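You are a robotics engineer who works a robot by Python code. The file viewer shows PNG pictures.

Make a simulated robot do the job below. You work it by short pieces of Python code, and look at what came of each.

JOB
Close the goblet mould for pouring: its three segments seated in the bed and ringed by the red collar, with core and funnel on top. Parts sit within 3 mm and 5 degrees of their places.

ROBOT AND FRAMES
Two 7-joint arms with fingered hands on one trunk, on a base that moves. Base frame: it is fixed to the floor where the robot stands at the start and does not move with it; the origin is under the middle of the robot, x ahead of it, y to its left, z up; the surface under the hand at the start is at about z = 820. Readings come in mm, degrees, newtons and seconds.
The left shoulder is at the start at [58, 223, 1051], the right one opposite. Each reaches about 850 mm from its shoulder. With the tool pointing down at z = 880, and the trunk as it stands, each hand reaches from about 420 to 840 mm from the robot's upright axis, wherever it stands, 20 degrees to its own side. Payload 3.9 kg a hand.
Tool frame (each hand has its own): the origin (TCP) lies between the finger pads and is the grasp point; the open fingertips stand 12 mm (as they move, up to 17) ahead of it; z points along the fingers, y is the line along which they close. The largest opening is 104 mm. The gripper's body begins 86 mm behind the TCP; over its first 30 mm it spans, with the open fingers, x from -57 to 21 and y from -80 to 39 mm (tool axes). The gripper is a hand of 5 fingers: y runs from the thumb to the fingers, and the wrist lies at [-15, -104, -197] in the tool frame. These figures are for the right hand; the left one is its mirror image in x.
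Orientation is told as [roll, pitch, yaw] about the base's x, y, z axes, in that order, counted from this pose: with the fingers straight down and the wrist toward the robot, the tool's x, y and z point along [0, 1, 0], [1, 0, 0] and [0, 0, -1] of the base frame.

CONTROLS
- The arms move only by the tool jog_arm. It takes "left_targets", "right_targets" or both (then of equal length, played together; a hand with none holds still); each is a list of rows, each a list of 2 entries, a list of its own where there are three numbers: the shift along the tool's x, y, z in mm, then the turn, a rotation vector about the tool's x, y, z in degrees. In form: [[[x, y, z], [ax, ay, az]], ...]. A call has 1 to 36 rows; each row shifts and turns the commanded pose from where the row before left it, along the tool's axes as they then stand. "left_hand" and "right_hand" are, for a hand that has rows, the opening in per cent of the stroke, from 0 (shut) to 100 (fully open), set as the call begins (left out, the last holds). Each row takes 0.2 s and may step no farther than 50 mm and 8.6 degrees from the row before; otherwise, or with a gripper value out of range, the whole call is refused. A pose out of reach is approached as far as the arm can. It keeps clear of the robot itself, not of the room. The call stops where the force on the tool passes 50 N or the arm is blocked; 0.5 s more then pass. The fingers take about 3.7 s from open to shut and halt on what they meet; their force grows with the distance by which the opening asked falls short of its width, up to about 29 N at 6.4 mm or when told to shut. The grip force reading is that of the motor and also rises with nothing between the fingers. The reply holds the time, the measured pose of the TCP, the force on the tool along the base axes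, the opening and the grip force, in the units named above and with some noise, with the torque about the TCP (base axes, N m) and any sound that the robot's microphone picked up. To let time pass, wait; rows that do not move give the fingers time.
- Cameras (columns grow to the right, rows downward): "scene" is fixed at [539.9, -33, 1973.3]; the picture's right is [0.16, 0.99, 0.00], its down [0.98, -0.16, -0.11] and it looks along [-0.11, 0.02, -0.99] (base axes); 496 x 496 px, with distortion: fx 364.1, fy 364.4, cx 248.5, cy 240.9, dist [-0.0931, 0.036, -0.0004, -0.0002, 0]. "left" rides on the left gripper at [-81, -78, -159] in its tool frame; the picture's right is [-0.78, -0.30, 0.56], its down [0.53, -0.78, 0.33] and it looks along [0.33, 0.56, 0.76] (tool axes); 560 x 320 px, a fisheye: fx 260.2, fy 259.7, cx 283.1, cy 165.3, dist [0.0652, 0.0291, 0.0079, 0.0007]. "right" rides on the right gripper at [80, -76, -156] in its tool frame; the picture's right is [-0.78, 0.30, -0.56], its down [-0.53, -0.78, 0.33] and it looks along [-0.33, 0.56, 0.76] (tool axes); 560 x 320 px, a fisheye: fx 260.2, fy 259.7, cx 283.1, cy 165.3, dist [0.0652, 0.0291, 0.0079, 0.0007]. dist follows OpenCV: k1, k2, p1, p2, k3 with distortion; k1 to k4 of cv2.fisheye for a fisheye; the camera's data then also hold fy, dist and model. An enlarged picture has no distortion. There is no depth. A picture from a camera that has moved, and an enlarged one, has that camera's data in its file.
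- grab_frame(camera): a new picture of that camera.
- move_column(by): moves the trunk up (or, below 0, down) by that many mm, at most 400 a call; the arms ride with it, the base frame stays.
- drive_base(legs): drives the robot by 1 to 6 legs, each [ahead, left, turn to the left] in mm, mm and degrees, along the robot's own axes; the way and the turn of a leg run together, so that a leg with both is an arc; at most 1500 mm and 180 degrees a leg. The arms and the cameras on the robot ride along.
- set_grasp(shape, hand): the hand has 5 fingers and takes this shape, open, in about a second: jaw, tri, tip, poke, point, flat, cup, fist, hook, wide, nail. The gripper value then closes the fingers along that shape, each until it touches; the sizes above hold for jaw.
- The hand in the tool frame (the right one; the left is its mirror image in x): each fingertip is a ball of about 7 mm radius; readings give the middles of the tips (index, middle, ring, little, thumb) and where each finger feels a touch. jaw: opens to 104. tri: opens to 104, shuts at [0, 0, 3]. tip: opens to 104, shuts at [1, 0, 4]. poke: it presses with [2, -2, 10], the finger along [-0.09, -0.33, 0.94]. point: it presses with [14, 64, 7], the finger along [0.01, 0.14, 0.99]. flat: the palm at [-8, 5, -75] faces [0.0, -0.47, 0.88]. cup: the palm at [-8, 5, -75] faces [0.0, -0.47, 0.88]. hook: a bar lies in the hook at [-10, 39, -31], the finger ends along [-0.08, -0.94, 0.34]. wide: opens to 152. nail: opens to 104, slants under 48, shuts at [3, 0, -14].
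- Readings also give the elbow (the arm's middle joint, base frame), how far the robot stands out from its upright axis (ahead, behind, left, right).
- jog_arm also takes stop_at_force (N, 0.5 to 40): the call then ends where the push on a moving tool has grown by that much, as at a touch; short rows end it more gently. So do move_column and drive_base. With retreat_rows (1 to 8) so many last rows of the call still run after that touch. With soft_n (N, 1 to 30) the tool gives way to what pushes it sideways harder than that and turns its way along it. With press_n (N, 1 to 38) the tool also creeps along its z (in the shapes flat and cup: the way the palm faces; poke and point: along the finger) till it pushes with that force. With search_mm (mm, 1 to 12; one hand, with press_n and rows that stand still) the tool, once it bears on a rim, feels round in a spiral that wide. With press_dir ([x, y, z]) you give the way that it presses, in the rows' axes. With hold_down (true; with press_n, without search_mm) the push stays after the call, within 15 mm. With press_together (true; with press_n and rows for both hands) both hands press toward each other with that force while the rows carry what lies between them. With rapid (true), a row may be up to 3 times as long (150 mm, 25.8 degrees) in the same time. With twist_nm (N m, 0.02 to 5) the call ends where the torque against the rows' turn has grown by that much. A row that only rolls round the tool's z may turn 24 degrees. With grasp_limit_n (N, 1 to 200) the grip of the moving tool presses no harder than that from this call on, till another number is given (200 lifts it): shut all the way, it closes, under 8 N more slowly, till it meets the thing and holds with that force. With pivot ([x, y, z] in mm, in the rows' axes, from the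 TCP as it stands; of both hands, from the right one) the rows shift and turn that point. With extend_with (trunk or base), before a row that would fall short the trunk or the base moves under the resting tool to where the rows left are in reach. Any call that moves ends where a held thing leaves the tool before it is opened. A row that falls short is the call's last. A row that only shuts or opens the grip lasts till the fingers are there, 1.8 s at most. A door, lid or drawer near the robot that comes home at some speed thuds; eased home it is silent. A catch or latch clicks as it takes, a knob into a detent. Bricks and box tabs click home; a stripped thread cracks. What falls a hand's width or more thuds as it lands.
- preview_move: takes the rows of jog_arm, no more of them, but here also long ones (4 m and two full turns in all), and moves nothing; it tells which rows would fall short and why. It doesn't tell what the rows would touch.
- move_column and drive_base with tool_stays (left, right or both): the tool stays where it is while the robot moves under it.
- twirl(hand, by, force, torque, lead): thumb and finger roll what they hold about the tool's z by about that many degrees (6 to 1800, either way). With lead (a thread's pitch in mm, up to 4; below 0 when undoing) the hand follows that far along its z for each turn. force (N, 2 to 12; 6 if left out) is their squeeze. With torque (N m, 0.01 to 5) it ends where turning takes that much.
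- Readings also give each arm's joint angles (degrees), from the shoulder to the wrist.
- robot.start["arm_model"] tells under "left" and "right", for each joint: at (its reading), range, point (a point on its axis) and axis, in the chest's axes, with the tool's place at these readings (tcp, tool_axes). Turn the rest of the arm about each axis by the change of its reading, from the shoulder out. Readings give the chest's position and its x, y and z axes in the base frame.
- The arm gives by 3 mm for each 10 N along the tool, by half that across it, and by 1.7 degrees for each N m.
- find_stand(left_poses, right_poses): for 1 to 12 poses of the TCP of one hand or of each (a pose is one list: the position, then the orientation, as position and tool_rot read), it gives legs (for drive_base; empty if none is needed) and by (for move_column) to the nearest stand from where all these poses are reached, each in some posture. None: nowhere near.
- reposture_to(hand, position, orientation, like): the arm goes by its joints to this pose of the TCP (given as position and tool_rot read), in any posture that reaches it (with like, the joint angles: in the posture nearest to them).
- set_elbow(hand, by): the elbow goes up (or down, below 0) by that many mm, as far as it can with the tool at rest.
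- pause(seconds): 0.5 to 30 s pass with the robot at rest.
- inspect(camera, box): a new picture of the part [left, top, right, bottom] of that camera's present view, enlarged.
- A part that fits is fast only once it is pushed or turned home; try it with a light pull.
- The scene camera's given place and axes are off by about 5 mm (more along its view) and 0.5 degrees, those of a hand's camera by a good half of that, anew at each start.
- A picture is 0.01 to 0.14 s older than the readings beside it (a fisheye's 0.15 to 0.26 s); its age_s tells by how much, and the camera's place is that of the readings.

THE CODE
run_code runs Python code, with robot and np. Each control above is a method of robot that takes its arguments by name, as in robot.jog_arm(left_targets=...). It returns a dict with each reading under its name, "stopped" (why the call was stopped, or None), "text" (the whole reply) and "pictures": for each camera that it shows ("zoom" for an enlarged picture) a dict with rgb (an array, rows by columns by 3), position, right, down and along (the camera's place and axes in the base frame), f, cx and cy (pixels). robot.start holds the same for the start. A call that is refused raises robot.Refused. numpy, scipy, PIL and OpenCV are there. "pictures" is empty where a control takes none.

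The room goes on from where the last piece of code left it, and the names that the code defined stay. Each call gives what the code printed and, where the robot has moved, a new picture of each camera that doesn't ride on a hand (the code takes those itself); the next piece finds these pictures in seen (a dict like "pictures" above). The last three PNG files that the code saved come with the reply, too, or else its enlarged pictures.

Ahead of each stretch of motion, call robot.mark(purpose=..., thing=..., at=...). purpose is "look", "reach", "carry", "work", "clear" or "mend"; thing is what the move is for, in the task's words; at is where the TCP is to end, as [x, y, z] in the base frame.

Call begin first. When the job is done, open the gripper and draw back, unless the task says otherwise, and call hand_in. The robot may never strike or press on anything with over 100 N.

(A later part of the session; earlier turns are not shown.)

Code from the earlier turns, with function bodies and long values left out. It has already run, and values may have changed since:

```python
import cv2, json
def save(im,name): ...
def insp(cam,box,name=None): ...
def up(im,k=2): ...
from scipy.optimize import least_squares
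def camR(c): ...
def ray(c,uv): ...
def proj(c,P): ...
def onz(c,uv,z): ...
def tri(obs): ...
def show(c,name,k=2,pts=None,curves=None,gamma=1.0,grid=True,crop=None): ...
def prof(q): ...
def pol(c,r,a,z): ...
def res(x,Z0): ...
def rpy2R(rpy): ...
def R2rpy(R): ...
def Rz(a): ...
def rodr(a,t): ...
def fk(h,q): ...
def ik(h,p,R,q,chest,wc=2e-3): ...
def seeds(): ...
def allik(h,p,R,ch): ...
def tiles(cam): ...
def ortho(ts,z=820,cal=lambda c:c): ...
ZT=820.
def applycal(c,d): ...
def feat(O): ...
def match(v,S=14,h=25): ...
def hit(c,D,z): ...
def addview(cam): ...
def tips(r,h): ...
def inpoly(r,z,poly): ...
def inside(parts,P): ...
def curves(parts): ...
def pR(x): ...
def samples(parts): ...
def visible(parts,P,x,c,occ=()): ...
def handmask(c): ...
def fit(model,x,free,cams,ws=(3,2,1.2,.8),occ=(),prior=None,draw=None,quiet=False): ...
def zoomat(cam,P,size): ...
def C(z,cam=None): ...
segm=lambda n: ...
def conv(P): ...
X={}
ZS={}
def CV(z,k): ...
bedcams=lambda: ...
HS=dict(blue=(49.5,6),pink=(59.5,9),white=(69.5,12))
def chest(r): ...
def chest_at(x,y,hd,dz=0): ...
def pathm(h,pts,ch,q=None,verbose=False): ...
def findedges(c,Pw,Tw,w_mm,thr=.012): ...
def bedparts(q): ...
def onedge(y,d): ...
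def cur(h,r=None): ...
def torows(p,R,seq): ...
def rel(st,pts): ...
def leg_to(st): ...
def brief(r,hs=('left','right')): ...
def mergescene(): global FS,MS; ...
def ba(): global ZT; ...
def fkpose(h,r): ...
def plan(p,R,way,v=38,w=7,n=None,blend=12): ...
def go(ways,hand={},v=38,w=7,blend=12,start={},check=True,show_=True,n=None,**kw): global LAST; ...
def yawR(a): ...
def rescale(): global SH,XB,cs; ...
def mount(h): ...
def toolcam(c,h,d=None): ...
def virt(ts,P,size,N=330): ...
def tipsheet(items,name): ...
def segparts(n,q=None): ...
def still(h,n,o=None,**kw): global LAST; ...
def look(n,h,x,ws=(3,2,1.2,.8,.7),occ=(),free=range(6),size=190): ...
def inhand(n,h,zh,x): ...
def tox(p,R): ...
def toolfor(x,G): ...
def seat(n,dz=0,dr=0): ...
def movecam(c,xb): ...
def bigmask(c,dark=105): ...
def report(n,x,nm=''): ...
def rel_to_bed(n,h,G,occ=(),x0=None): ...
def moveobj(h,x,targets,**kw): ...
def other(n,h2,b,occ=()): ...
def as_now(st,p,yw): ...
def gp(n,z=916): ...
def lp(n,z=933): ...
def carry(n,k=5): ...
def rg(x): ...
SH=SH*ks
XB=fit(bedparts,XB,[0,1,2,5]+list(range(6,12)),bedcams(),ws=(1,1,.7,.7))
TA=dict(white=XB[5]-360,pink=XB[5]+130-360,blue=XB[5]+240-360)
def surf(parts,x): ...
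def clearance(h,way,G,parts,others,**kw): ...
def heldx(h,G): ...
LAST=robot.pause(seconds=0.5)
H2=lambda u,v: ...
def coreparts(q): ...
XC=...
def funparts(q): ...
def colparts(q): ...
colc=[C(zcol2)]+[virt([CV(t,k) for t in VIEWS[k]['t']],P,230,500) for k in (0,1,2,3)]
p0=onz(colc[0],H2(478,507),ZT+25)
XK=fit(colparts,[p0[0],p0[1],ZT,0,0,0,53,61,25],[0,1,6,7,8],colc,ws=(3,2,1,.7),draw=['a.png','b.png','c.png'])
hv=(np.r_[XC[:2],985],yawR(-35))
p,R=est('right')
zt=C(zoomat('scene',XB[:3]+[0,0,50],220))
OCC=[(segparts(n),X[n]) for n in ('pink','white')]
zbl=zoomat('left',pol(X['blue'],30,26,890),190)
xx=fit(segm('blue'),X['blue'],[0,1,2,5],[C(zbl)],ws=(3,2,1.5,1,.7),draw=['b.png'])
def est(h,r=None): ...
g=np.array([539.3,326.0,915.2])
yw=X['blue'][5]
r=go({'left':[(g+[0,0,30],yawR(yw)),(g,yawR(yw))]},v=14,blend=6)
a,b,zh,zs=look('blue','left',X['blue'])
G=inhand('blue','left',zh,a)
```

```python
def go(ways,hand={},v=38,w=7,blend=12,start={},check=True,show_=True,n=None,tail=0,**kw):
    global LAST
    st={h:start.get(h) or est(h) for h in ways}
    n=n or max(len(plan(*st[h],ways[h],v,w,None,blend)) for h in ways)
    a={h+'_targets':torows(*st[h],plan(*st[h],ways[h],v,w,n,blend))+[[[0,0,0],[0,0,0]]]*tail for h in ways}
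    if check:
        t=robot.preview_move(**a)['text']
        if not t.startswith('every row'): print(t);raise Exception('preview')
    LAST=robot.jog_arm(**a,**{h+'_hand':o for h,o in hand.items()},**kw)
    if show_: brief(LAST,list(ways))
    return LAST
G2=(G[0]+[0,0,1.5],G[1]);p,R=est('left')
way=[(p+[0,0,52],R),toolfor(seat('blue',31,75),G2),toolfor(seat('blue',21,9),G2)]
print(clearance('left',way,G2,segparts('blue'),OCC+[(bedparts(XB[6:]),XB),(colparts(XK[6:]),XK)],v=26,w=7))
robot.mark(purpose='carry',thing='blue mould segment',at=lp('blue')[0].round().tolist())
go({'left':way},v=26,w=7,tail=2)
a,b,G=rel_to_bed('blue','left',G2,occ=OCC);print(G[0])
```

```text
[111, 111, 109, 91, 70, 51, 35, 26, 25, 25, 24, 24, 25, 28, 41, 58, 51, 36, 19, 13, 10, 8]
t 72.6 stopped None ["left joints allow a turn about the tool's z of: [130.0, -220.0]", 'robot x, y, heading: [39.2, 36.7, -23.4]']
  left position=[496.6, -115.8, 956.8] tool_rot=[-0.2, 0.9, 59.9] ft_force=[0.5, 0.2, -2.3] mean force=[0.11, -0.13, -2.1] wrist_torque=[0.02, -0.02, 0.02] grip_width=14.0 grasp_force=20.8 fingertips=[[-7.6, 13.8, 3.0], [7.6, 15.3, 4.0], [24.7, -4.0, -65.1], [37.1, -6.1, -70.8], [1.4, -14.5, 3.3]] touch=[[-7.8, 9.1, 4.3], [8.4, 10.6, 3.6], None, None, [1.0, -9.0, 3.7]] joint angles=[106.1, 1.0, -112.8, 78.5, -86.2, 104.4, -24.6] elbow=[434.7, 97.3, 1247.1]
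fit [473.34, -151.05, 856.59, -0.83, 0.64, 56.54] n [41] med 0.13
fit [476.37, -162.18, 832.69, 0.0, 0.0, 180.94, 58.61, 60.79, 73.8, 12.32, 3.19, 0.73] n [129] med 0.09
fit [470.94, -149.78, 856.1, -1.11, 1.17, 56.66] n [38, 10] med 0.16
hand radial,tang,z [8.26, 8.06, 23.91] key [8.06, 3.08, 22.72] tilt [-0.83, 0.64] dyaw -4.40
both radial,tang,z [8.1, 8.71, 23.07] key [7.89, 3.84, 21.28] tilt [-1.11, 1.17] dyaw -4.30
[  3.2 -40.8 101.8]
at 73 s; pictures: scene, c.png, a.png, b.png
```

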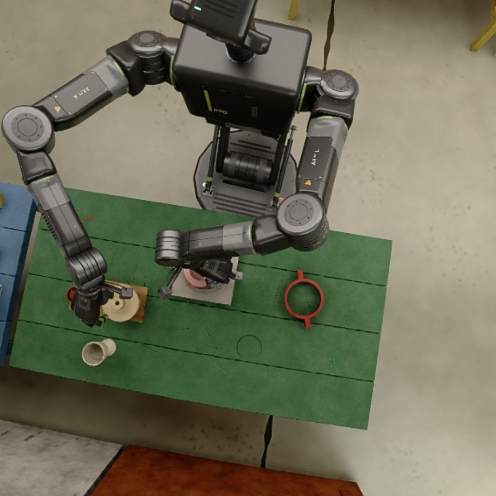

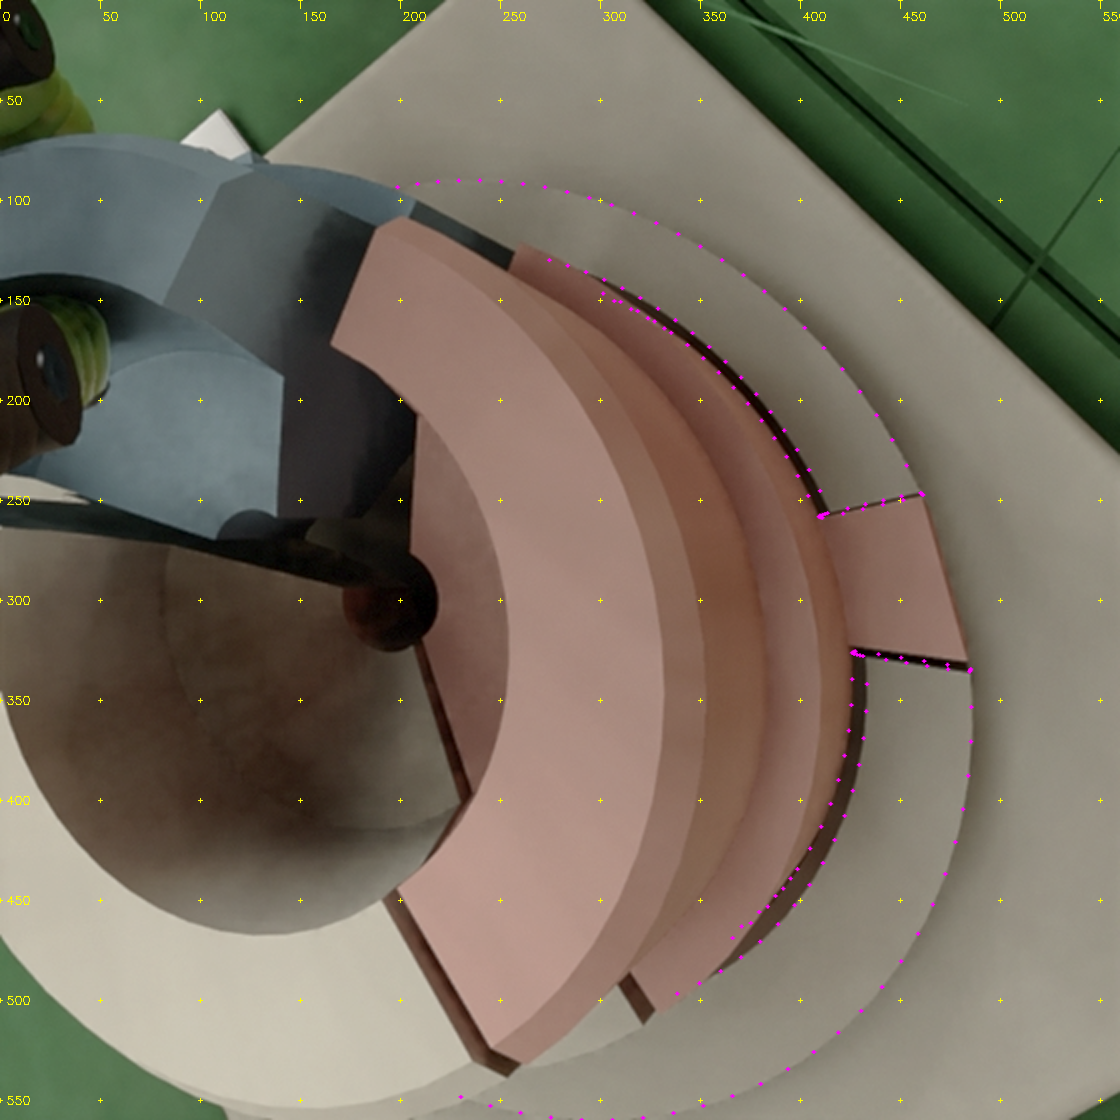

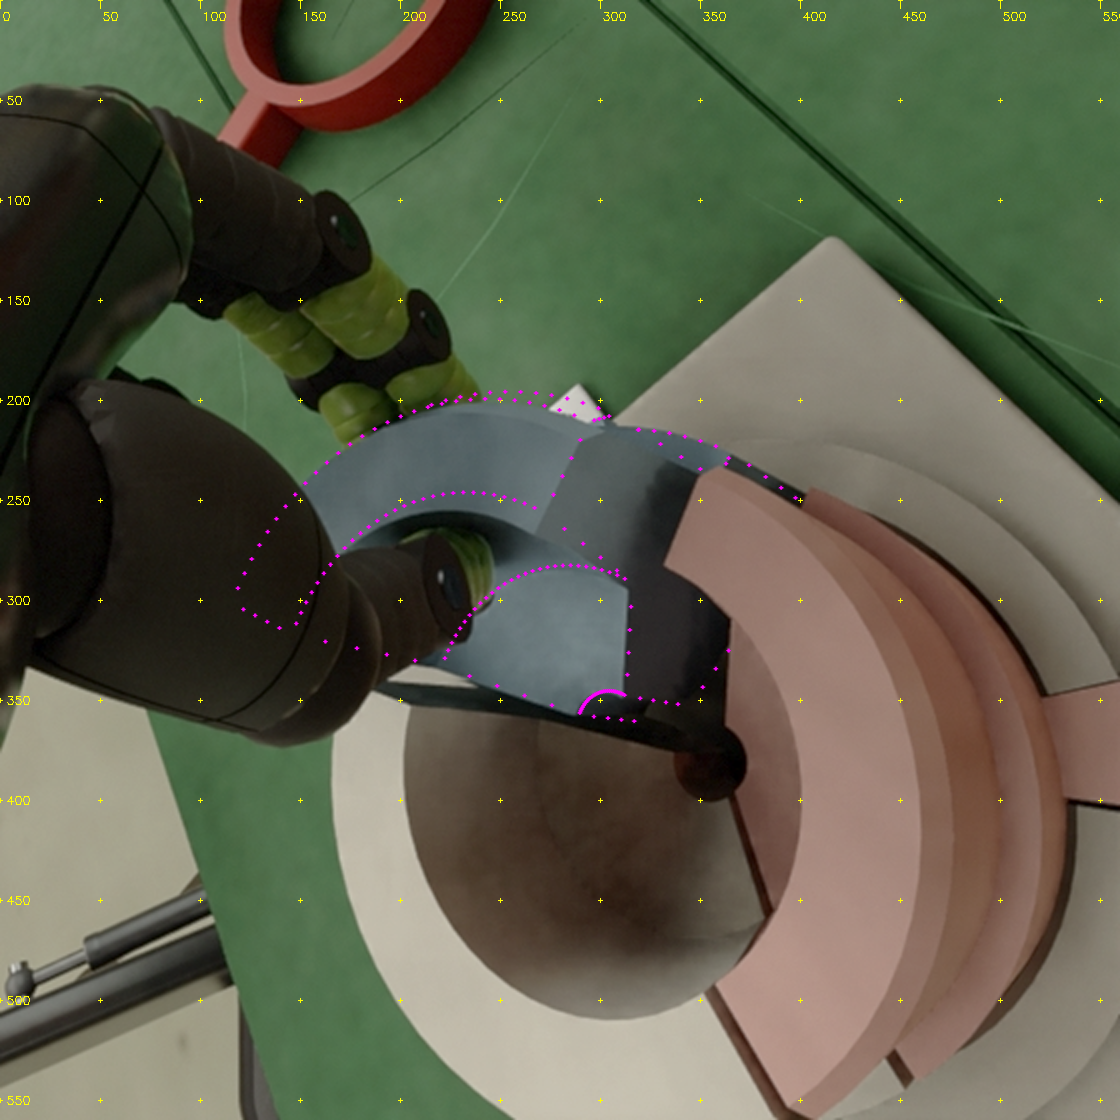

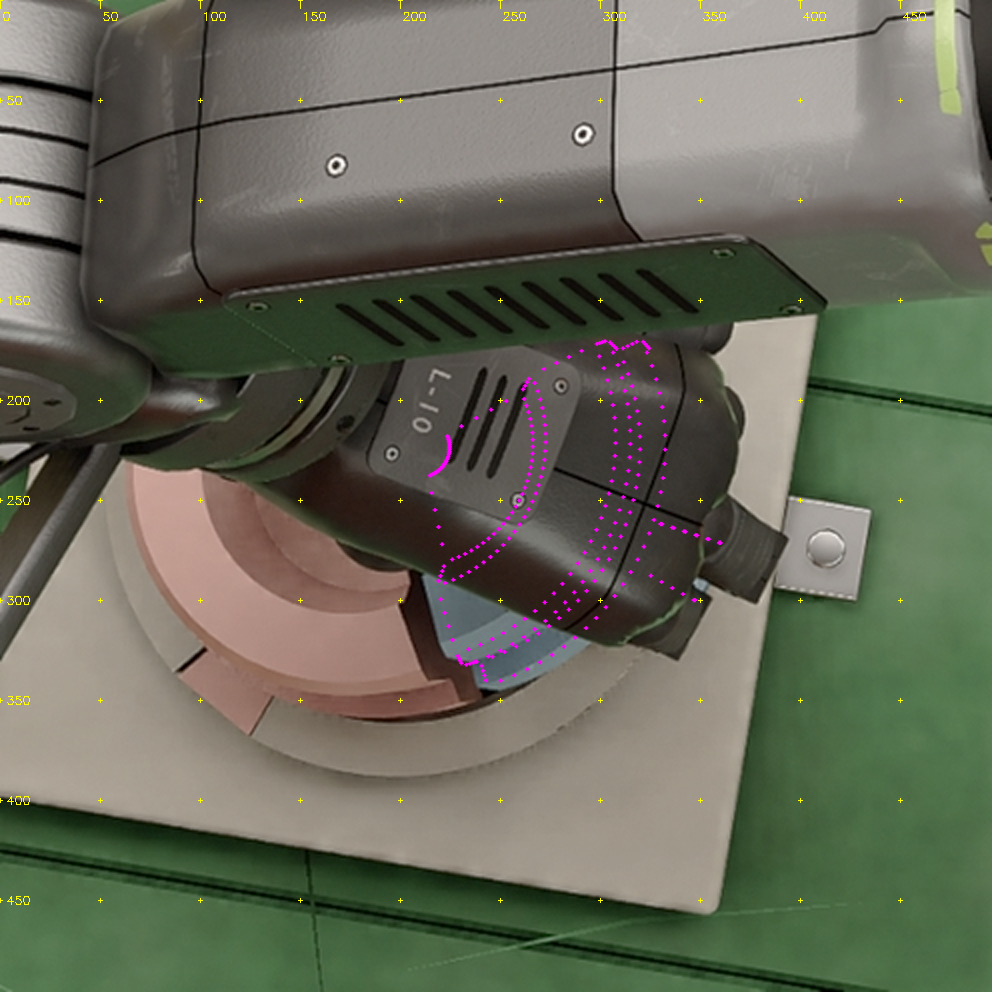

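```python
def cornerfit(n,c,obs,x0):
    P=prof(SH);hs=HS[n][0]
    Q=np.array([pol((0,0),P[k][0],(2*f-1)*hs,P[k][1]) for f,k,_ in obs]);U=np.array([H2(*u) for _,_,u in obs])
    s=least_squares(lambda x:np.r_[(proj(c,Q@pR(x).T+x[:3])-U).ravel(),(x-x0)*.05],x0);print(s.fun[:-6]);return s.x
x=cornerfit('blue',HC,[(0,'to',(220,184)),(0,'ti',(163,303)),(0,'cb',(253,168)),(0,'tr',(284,377)),(0,'st',(277,517)),(0,'lo',(416,198)),(1,'st',(215,539))],seat('blue',21,9));report('blue',x,'corners')
def bluemask(c):
    c=dict(c);im=cv2.GaussianBlur(c['rgb'],(0,0),1).astype(float);m=((im[...,2]>im[...,0]*1.04+1)&(im[...,2]>.9*im[...,1])).astype(np.uint8)
    m=cv2.morphologyEx(m,cv2.MORPH_OPEN,np.ones((3,3),np.uint8));c['hm']=1-cv2.dilate(m,np.ones((7,7),np.uint8));return c
def bluefit(x0):
    zz=C(zoomat('left',XB[:3]+[0,0,40],200));oc=OCC+[(segparts('blue'),x0)]
    xb=fit(bedparts,XB,[0,1,2,5],[zz],ws=(4,3,2,1,.7),occ=oc);c1=movecam(zz,xb)
    xp=fit(segm('pink'),X['pink'],range(6),[c1],ws=(2,1.2,.8,.7),occ=oc[1:],draw=['c.png']);report('pink',xp,'pink by hand cam')
    P=x0[:3]+pR(x0)@[30,0,70];ch=bluemask(movecam(C(zoomat('left',P,130)),xb));zs=bluemask(C(zoomat('scene',P,200)))
    a=fit(segm('blue'),x0,range(6),[ch],ws=(2,1.5,1,.7,.7),occ=OCC);report('blue',a,'hand')
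    b=fit(segm('blue'),a,range(6),[ch,zs],ws=(1.2,1,.7,.7),occ=OCC,draw=['a.png','b.png']);report('blue',b,'both')
    tc=toolcam(ch,'left');Rt=camR(tc)@camR(ch).T
    return a,b,(Rt@(b[:3]-ch['position'])+tc['position'],Rt@pR(b))
a,b,G=bluefit(x);print(G[0])
```

```text
[ 0.2 -1.  -0.7  0.5  0.7  0.6 -0.5 -0.3  0.1 -0.2 -0.3  0.2  0.5  0.2]
corners radial,tang,z [9.74, 6.97, 24.95] key [9.42, 0.7, 26.05] tilt [0.06, -1.62] dyaw -5.55
fit [476.38, -162.14, 832.79, 0.0, 0.0, 181.02, 58.61, 60.79, 73.8, 12.32, 3.19, 0.73] n [137] med 0.10
fit [475.1, -161.65, 833.41, -0.14, 0.07, -48.95] n [155] med 0.04
pink by hand cam radial,tang,z [0.74, -0.01, 0.38] key [0.74, 0.1, 0.46] tilt [-0.14, 0.07] dyaw 0.10
fit [473.28, -149.34, 858.42, 0.05, -1.7, 54.95] n [139] med 0.03
hand radial,tang,z [9.62, 6.88, 25.39] key [9.25, 0.09, 26.55] tilt [0.05, -1.7] dyaw -6.00
fit [473.26, -149.27, 857.97, -0.07, -1.71, 54.99] n [139, 40] med 0.08
both radial,tang,z [9.67, 6.93, 24.94] key [9.31, 0.18, 25.99] tilt [-0.07, -1.71] dyaw -5.97
[  2.1 -39.3 100.7]
at 73 s; pictures: c.png, a.png, b.png
```

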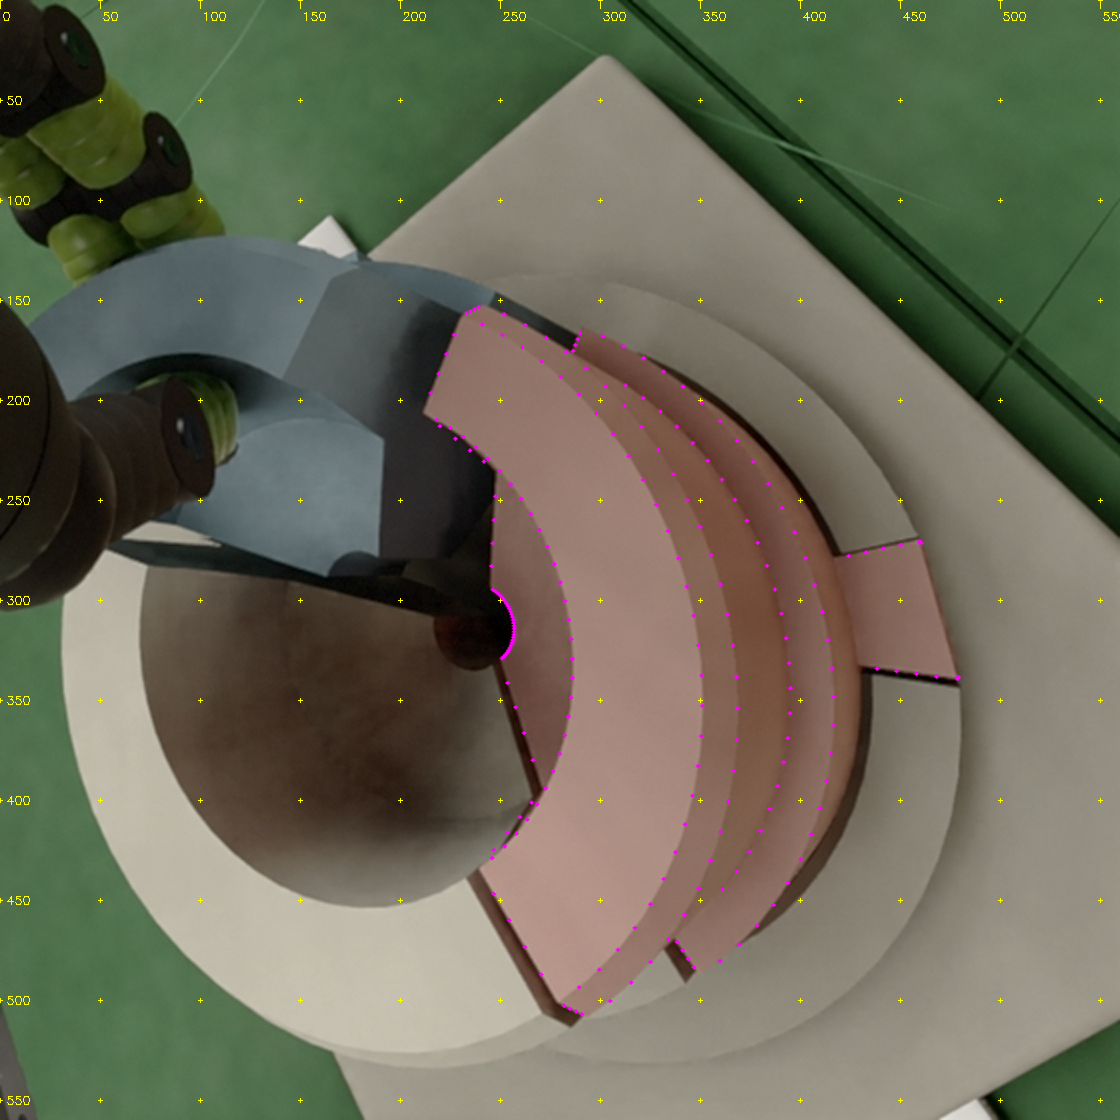

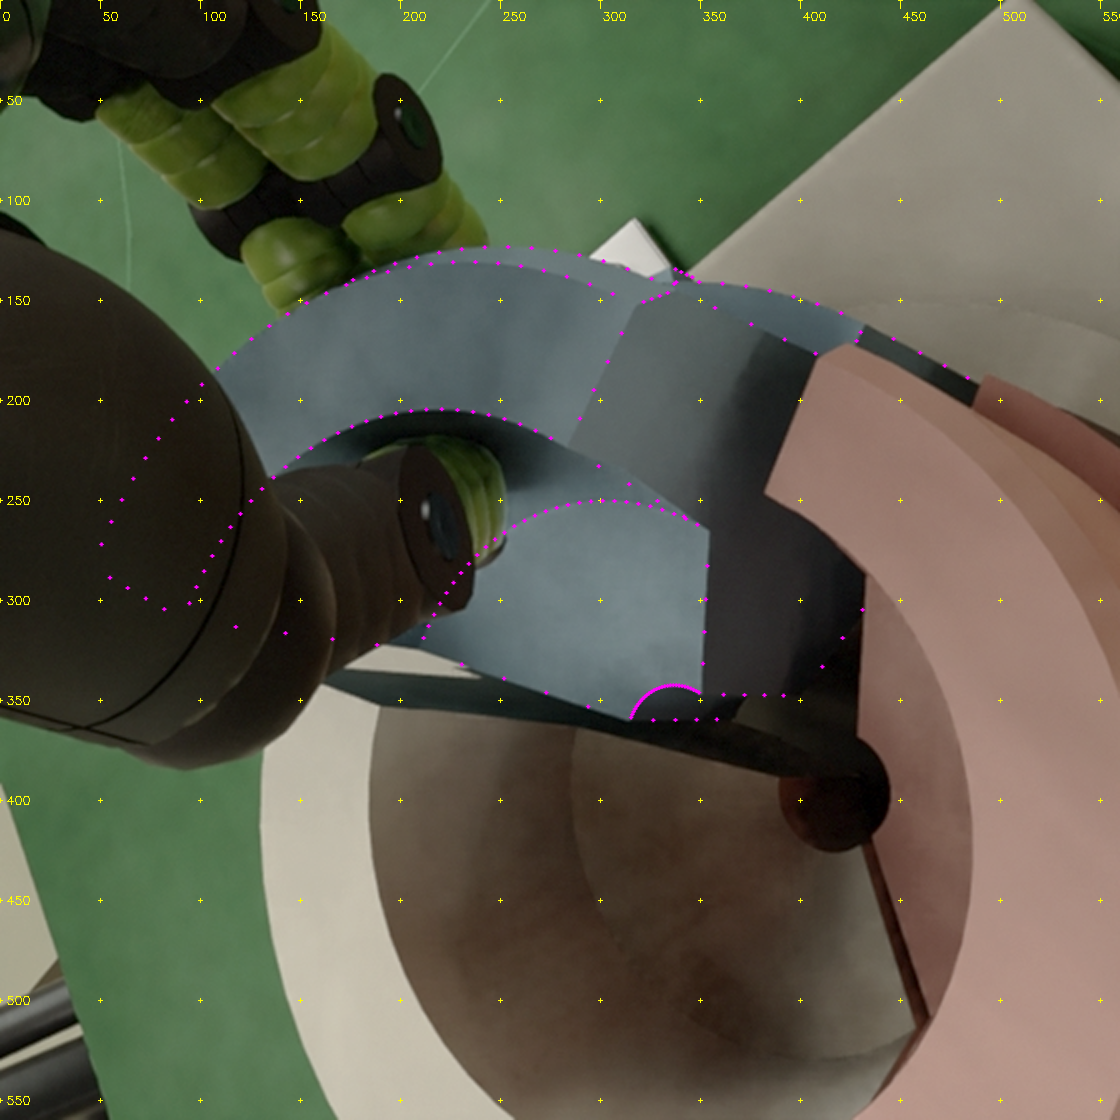

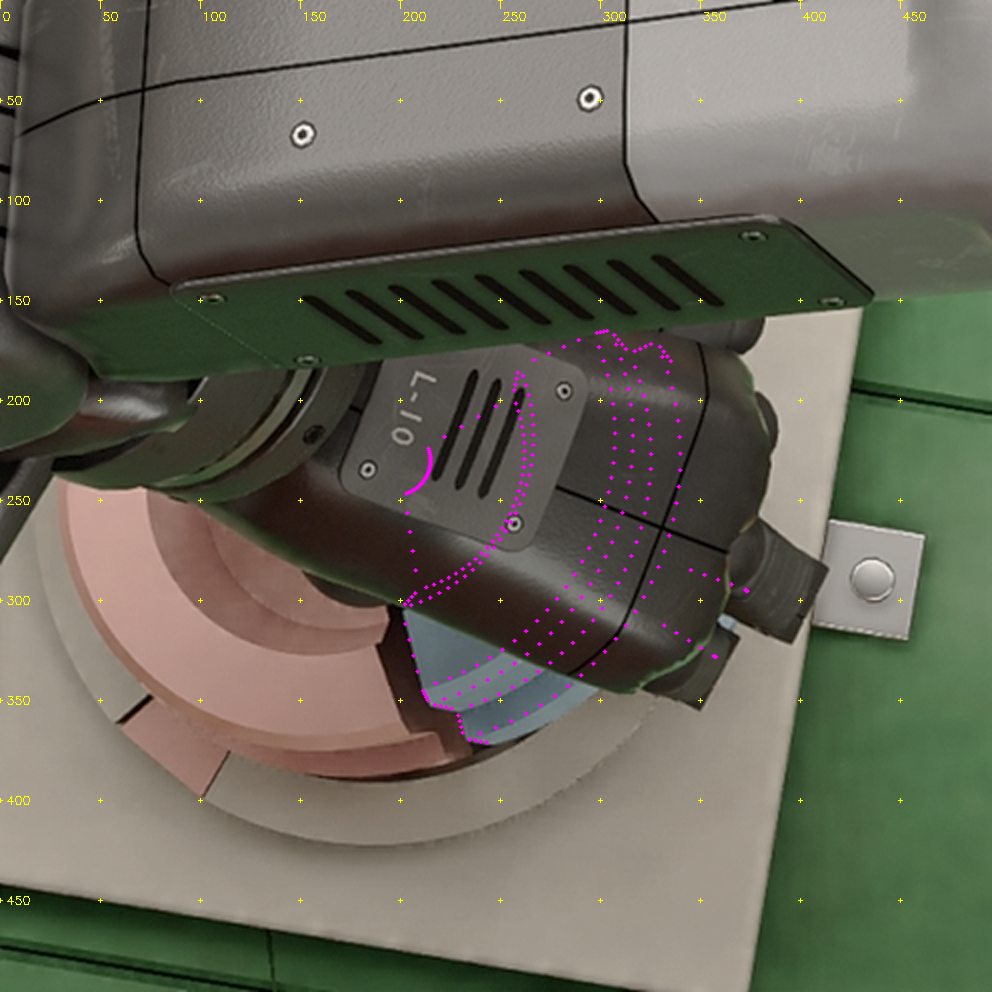

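```python
r=moveobj('left',b,[seat('blue',17,3.0)],v=5,w=2.5,tail=2)
a,b,G=bluefit(seat('blue',17,3.0));print(G[0])
```

```text
t 74.1 stopped None ["left joints allow a turn about the tool's z of: [140.0, -210.0]", 'robot x, y, heading: [39.2, 36.7, -23.4]']
  left position=[499.2, -121.7, 948.6] tool_rot=[1.6, 1.3, 65.8] ft_force=[0.5, -1.2, -1.7] mean force=[0.24, -0.28, -2.35] wrist_torque=[-0.01, -0.02, -0.04] grip_width=13.7 grasp_force=20.8 fingertips=[[-7.6, 13.8, 3.0], [7.6, 15.3, 4.0], [24.7, -4.0, -65.1], [37.1, -6.1, -70.8], [1.4, -14.5, 3.3]] touch=[[-7.9, 9.8, 4.1], [8.0, 9.6, 4.1], None, None, [0.9, -8.9, 2.5]] joint angles=[103.8, -1.2, -112.7, 71.5, -83.8, 106.0, -23.9] elbow=[431.2, 82.6, 1235.4]
fit [476.03, -162.21, 832.99, 0.0, 0.0, 180.95, 58.61, 60.79, 73.8, 12.32, 3.19, 0.73] n [144] med 0.09
fit [475.19, -161.49, 833.39, 0.01, 0.04, -49.0] n [160] med 0.04
pink by hand cam radial,tang,z [0.68, 0.16, 0.37] key [0.68, 0.2, 0.33] tilt [0.01, 0.04] dyaw 0.04
fit [478.1, -156.85, 849.1, 0.85, 0.03, 63.23] n [130] med 0.02
hand radial,tang,z [5.39, -0.98, 16.07] key [5.34, 1.6, 16.92] tilt [0.85, 0.03] dyaw 2.27
fit [478.2, -156.86, 849.27, 0.92, 0.01, 63.25] n [130, 33] med 0.04
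both radial,tang,z [5.43, -1.08, 16.24] key [5.37, 1.53, 17.17] tilt [0.92, 0.01] dyaw 2.30
[ -0.2 -39.  100.3]
at 74 s; pictures: scene, c.png, a.png, b.png
```

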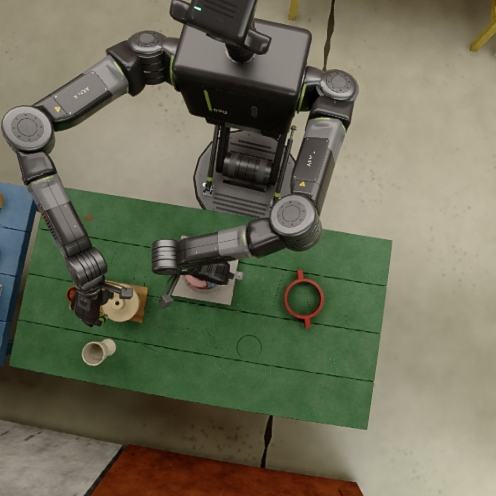

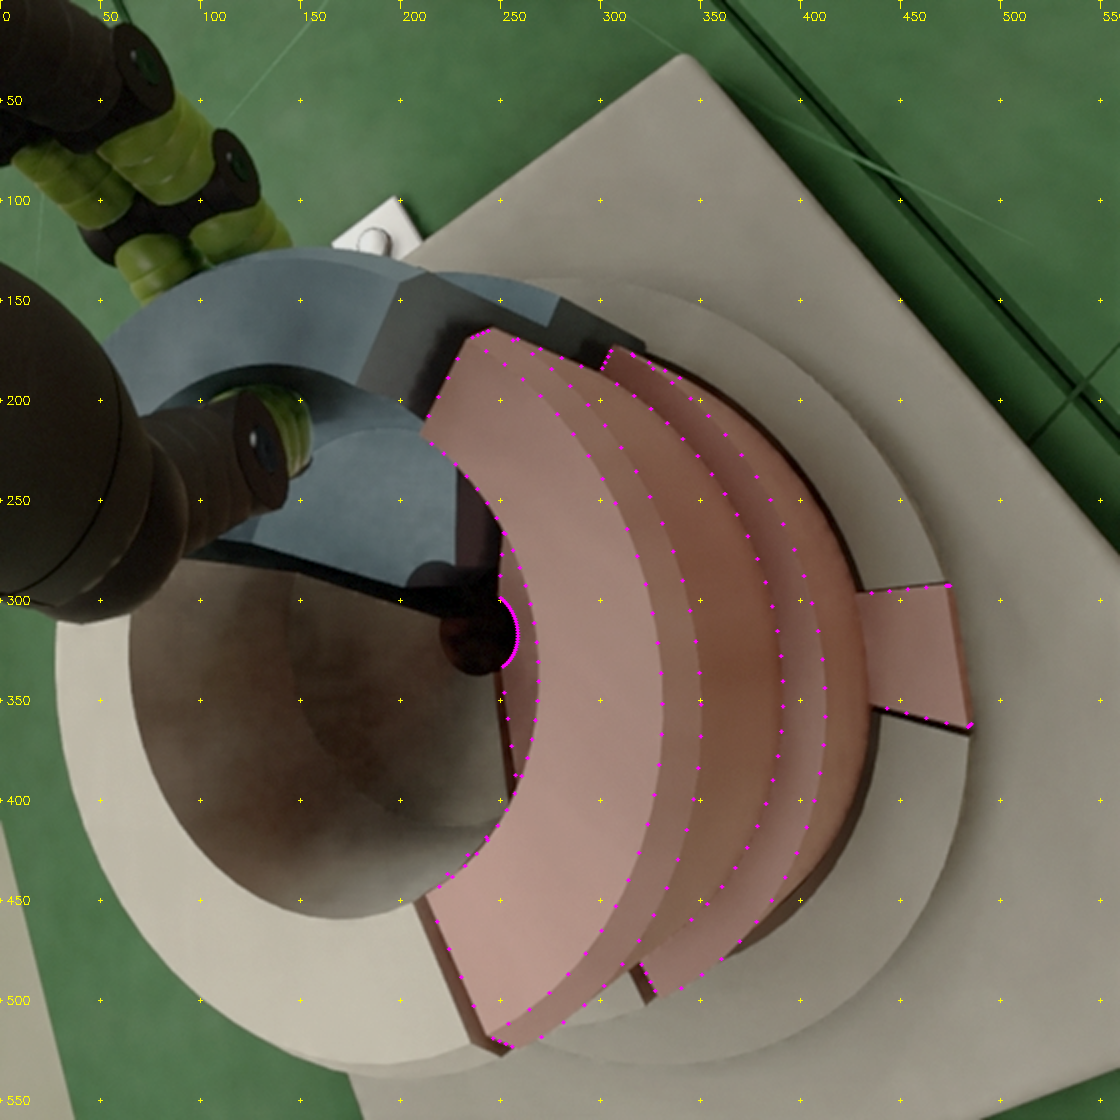

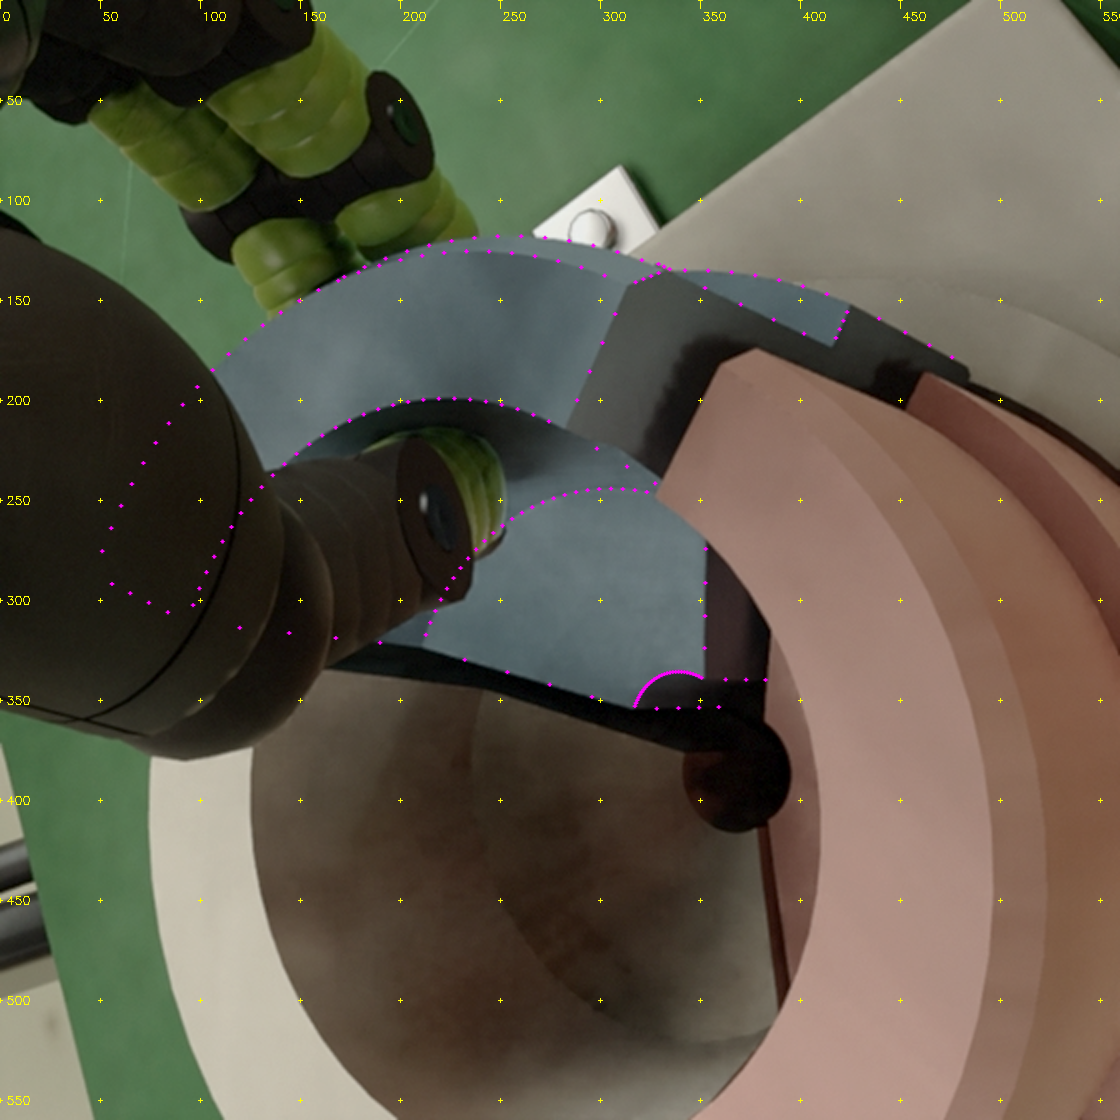

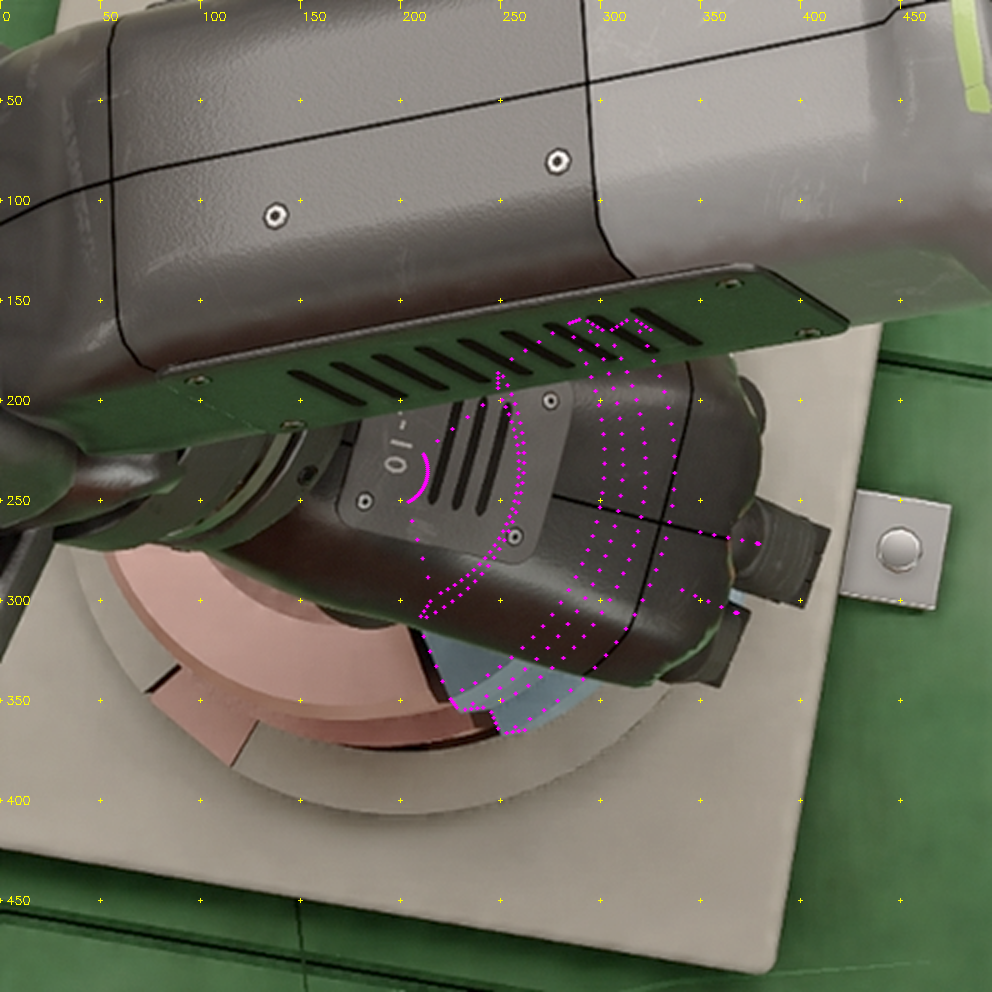

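```python
r=moveobj('left',b,[seat('blue',15,0.4)],v=3,w=1.5,tail=2)
a,b,G=bluefit(seat('blue',15,0.6));print(G[0])
```

```text
t 75.4 stopped None ["left joints allow a turn about the tool's z of: [130.0, -220.0]", 'robot x, y, heading: [39.2, 36.7, -23.4]']
  left position=[497.6, -125.9, 947.0] tool_rot=[0.9, 2.3, 63.7] ft_force=[0.2, 0.1, -2.0] mean force=[0.01, 0.54, -2.17] wrist_torque=[0.05, -0.03, -0.01] grip_width=13.5 grasp_force=20.7 fingertips=[[-9.1, 13.7, 3.6], [9.6, 13.4, 2.7], [24.7, -4.0, -65.1], [37.1, -6.1, -70.8], [-0.7, -13.9, 3.0]] touch=[[-7.8, 10.5, 4.4], [9.1, 8.7, 3.0], None, None, [-1.1, -10.0, 3.3]] joint angles=[104.0, -0.7, -112.5, 73.4, -84.8, 104.4, -24.2] elbow=[432.6, 87.4, 1235.2]
fit [474.47, -160.81, 833.29, 0.0, 0.0, 180.95, 58.61, 60.79, 73.8, 12.32, 3.19, 0.73] n [115] med 0.06
fit [475.17, -161.65, 833.47, -0.09, 0.08, -48.93] n [173] med 0.04
pink by hand cam radial,tang,z [0.78, 0.04, 0.45] key [0.78, 0.17, 0.47] tilt [-0.09, 0.08] dyaw 0.11
fit [474.19, -156.79, 843.53, 2.27, 1.51, 63.8] n [72] med 0.14
hand radial,tang,z [3.55, 2.47, 10.5] key [3.45, 5.65, 12.05] tilt [2.27, 1.51] dyaw 2.84
fit [474.26, -157.22, 843.28, 1.98, 1.54, 64.11] n [76, 14] med 0.16
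both radial,tang,z [3.21, 2.2, 10.25] key [3.1, 5.74, 11.5] tilt [1.98, 1.54] dyaw 3.15
[  3.8 -35.2 106. ]
at 75 s; pictures: scene, c.png, a.png, b.png
```

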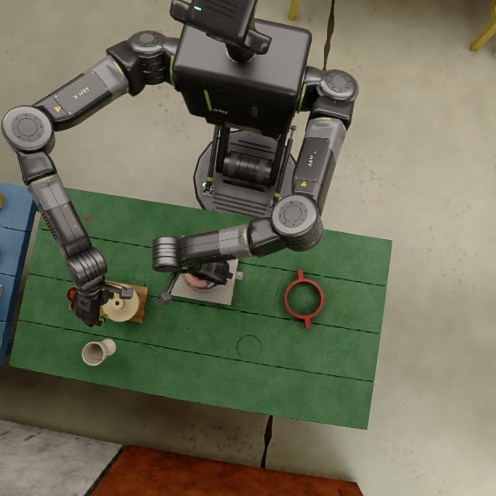

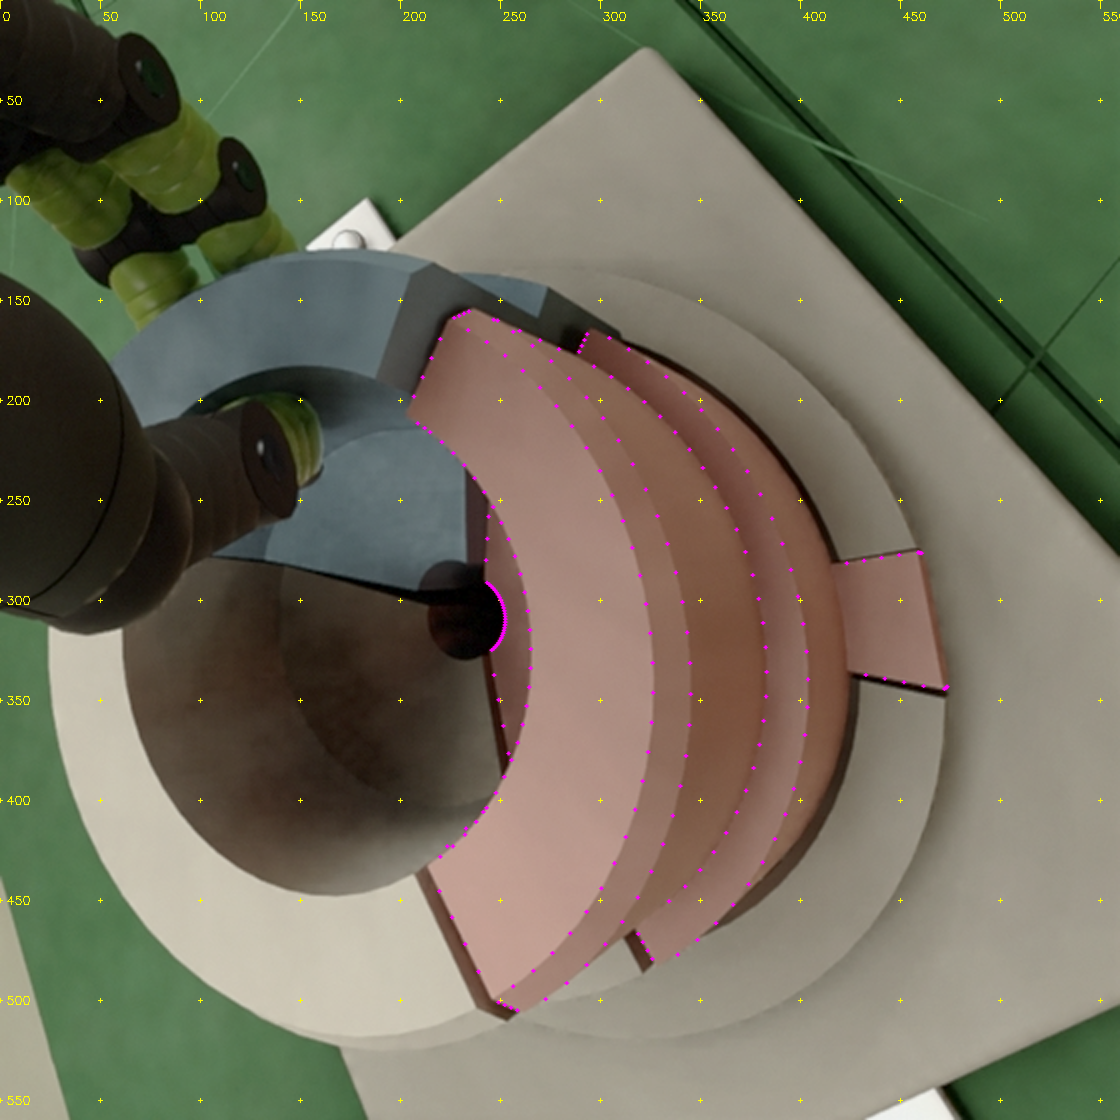

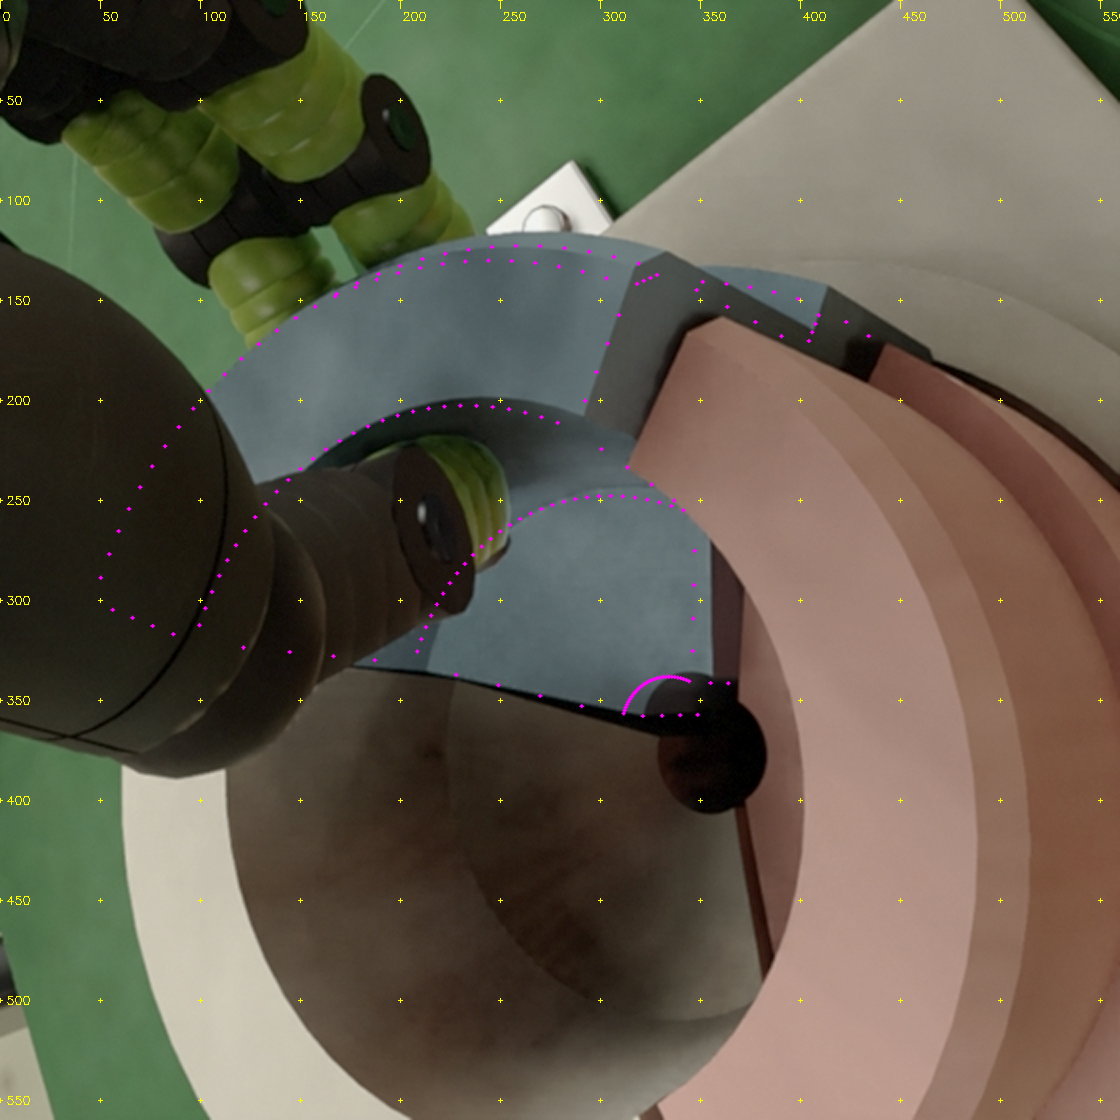

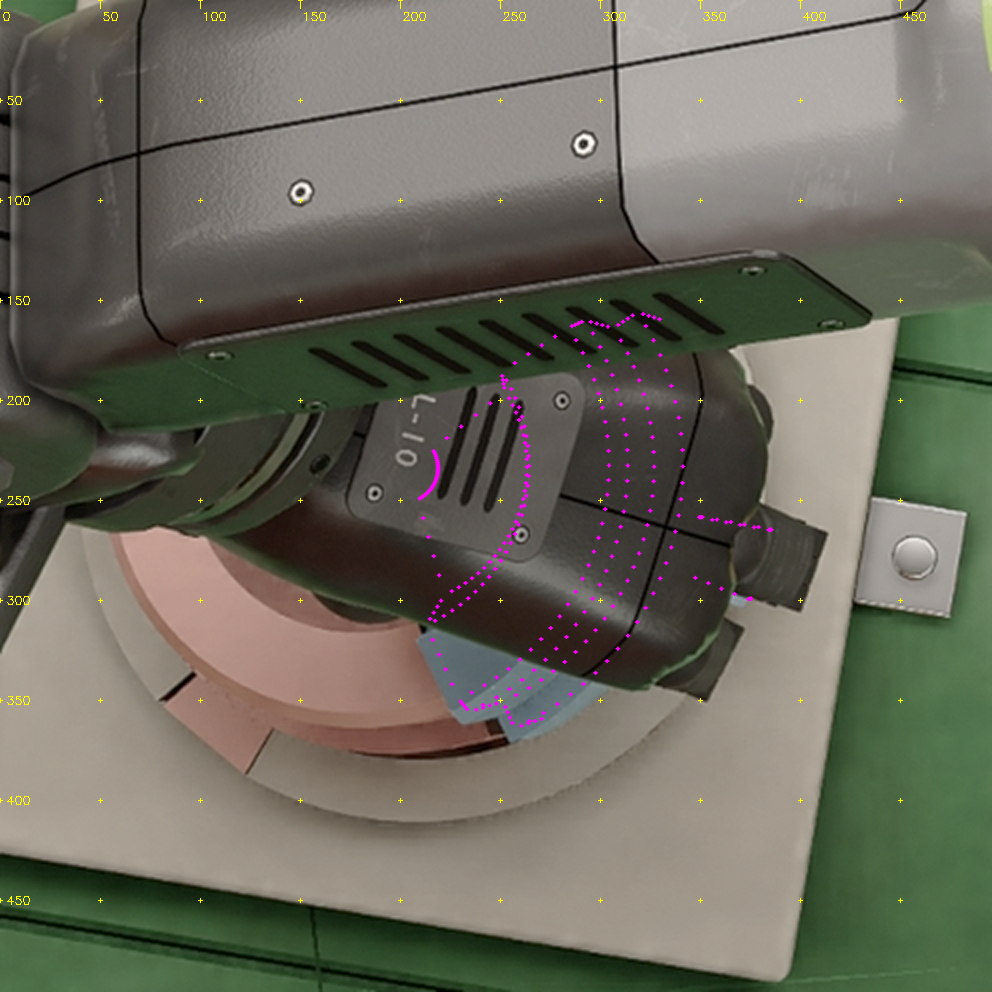

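```python
def score(model,x,c,occ):
    parts=model(x[6:]);P,T=samples(parts);R=pR(x);Pw=P@R.T+x[:3];e,n,ok,sc=findedges(c,Pw,T@R.T,.7);ok&=visible(parts,P,x,c,occ)
    return int((np.abs(((proj(c,Pw)-e)*n).sum(1)/sc)[ok]<.2).sum())
def bluefit(x0):
    zz=C(zoomat('left',XB[:3]+[0,0,40],200));oc=OCC+[(segparts('blue'),x0)]
    xb=fit(bedparts,XB,[0,1,2,5],[zz],ws=(4,3,2,1,.7),occ=oc);c1=movecam(zz,xb)
    xp=fit(segm('pink'),X['pink'],range(6),[c1],ws=(2,1.2,.8,.7),occ=oc[1:],quiet=True);report('pink',xp,'pink by hand cam')
    xp=fit(segm('white'),X['white'],[0,1,5],[c1],ws=(2,1.2,.8,.7),occ=oc[::2],draw=['c.png'],quiet=True);report('white',xp,'white by hand cam')
    P=x0[:3]+pR(x0)@[30,0,70];ch=bluemask(movecam(C(zoomat('left',P,130)),xb));zs=bluemask(C(zoomat('scene',P,200)));best=[]
    for dy in (0,-4,4):
        for dr in (0,3):
            x=x0.copy();x[5]+=dy;x[:3]+=pR(x0)@[40+dr,0,0]-pR(x)@[40,0,0]
            x=fit(segm('blue'),x,range(6),[ch],ws=(3,2,1.5,1),occ=OCC,quiet=True,prior=.2);best.append((score(segm('blue'),x,ch,OCC),x))
    print([s for s,_ in best]);x=max(best,key=lambda t:t[0])[1]
    a=fit(segm('blue'),x,range(6),[ch],ws=(1,.7,.7),occ=OCC);report('blue',a,'hand')
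    b=fit(segm('blue'),a,range(6),[ch,zs],ws=(1.2,1,.7,.7),occ=OCC,draw=['a.png','b.png']);report('blue',b,'both')
    tc=toolcam(ch,'left');Rt=camR(tc)@camR(ch).T
    return a,b,(Rt@(b[:3]-ch['position'])+tc['position'],Rt@pR(b))
a,b,G=bluefit(seat('blue',15,0.6));print(G[0])
def gaps(b):
    P=prof(SH)
    for f,n in ((0,'pink'),(1,'white')):
        an=X[n][5]+(1-2*f)*HS[n][0];nn=pol((0,0),1,an+(1-2*f)*90,0)
        print(n,{k:round(float((pR(b)@pol((0,0),P[k][0],(2*f-1)*49.5,P[k][1])+b[:3]-X[n][:3])@nn),1) for k in ('cb','ti','lo','fo','sb','st')})
gaps(b)
```

```text
fit [474.47, -160.82, 833.28, 0.0, 0.0, 180.95, 58.61, 60.79, 73.8, 12.32, 3.19, 0.73] n [115] med 0.06
pink by hand cam radial,tang,z [0.77, 0.03, 0.48] key [0.77, 0.17, 0.5] tilt [-0.09, 0.09] dyaw 0.12
white by hand cam radial,tang,z [1.25, -0.34, 0.0] key [1.25, 0.02, 0.0] tilt [0.0, 0.0] dyaw 0.31
[123, 38, 29, 31, 123, 123]
fit [478.49, -160.39, 847.48, 2.23, 0.87, 66.54] n [126] med 0.02
hand radial,tang,z [2.49, -3.04, 14.45] key [2.15, 3.25, 16.38] tilt [2.23, 0.87] dyaw 5.58
fit [478.39, -160.35, 847.24, 2.17, 0.9, 66.59] n [124, 48] med 0.03
both radial,tang,z [2.47, -2.94, 14.21] key [2.14, 3.41, 16.06] tilt [2.17, 0.9] dyaw 5.63
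[ -1.2 -36.3 102. ]
pink {'cb': 2.3, 'ti': -0.1, 'lo': 4.9, 'fo': 7.1, 'sb': 0.6, 'st': -0.7}
white {'cb': 0.3, 'ti': 1.7, 'lo': -0.2, 'fo': -0.2, 'sb': 3.7, 'st': 3.7}
at 75 s; pictures: c.png, a.png, b.png
```

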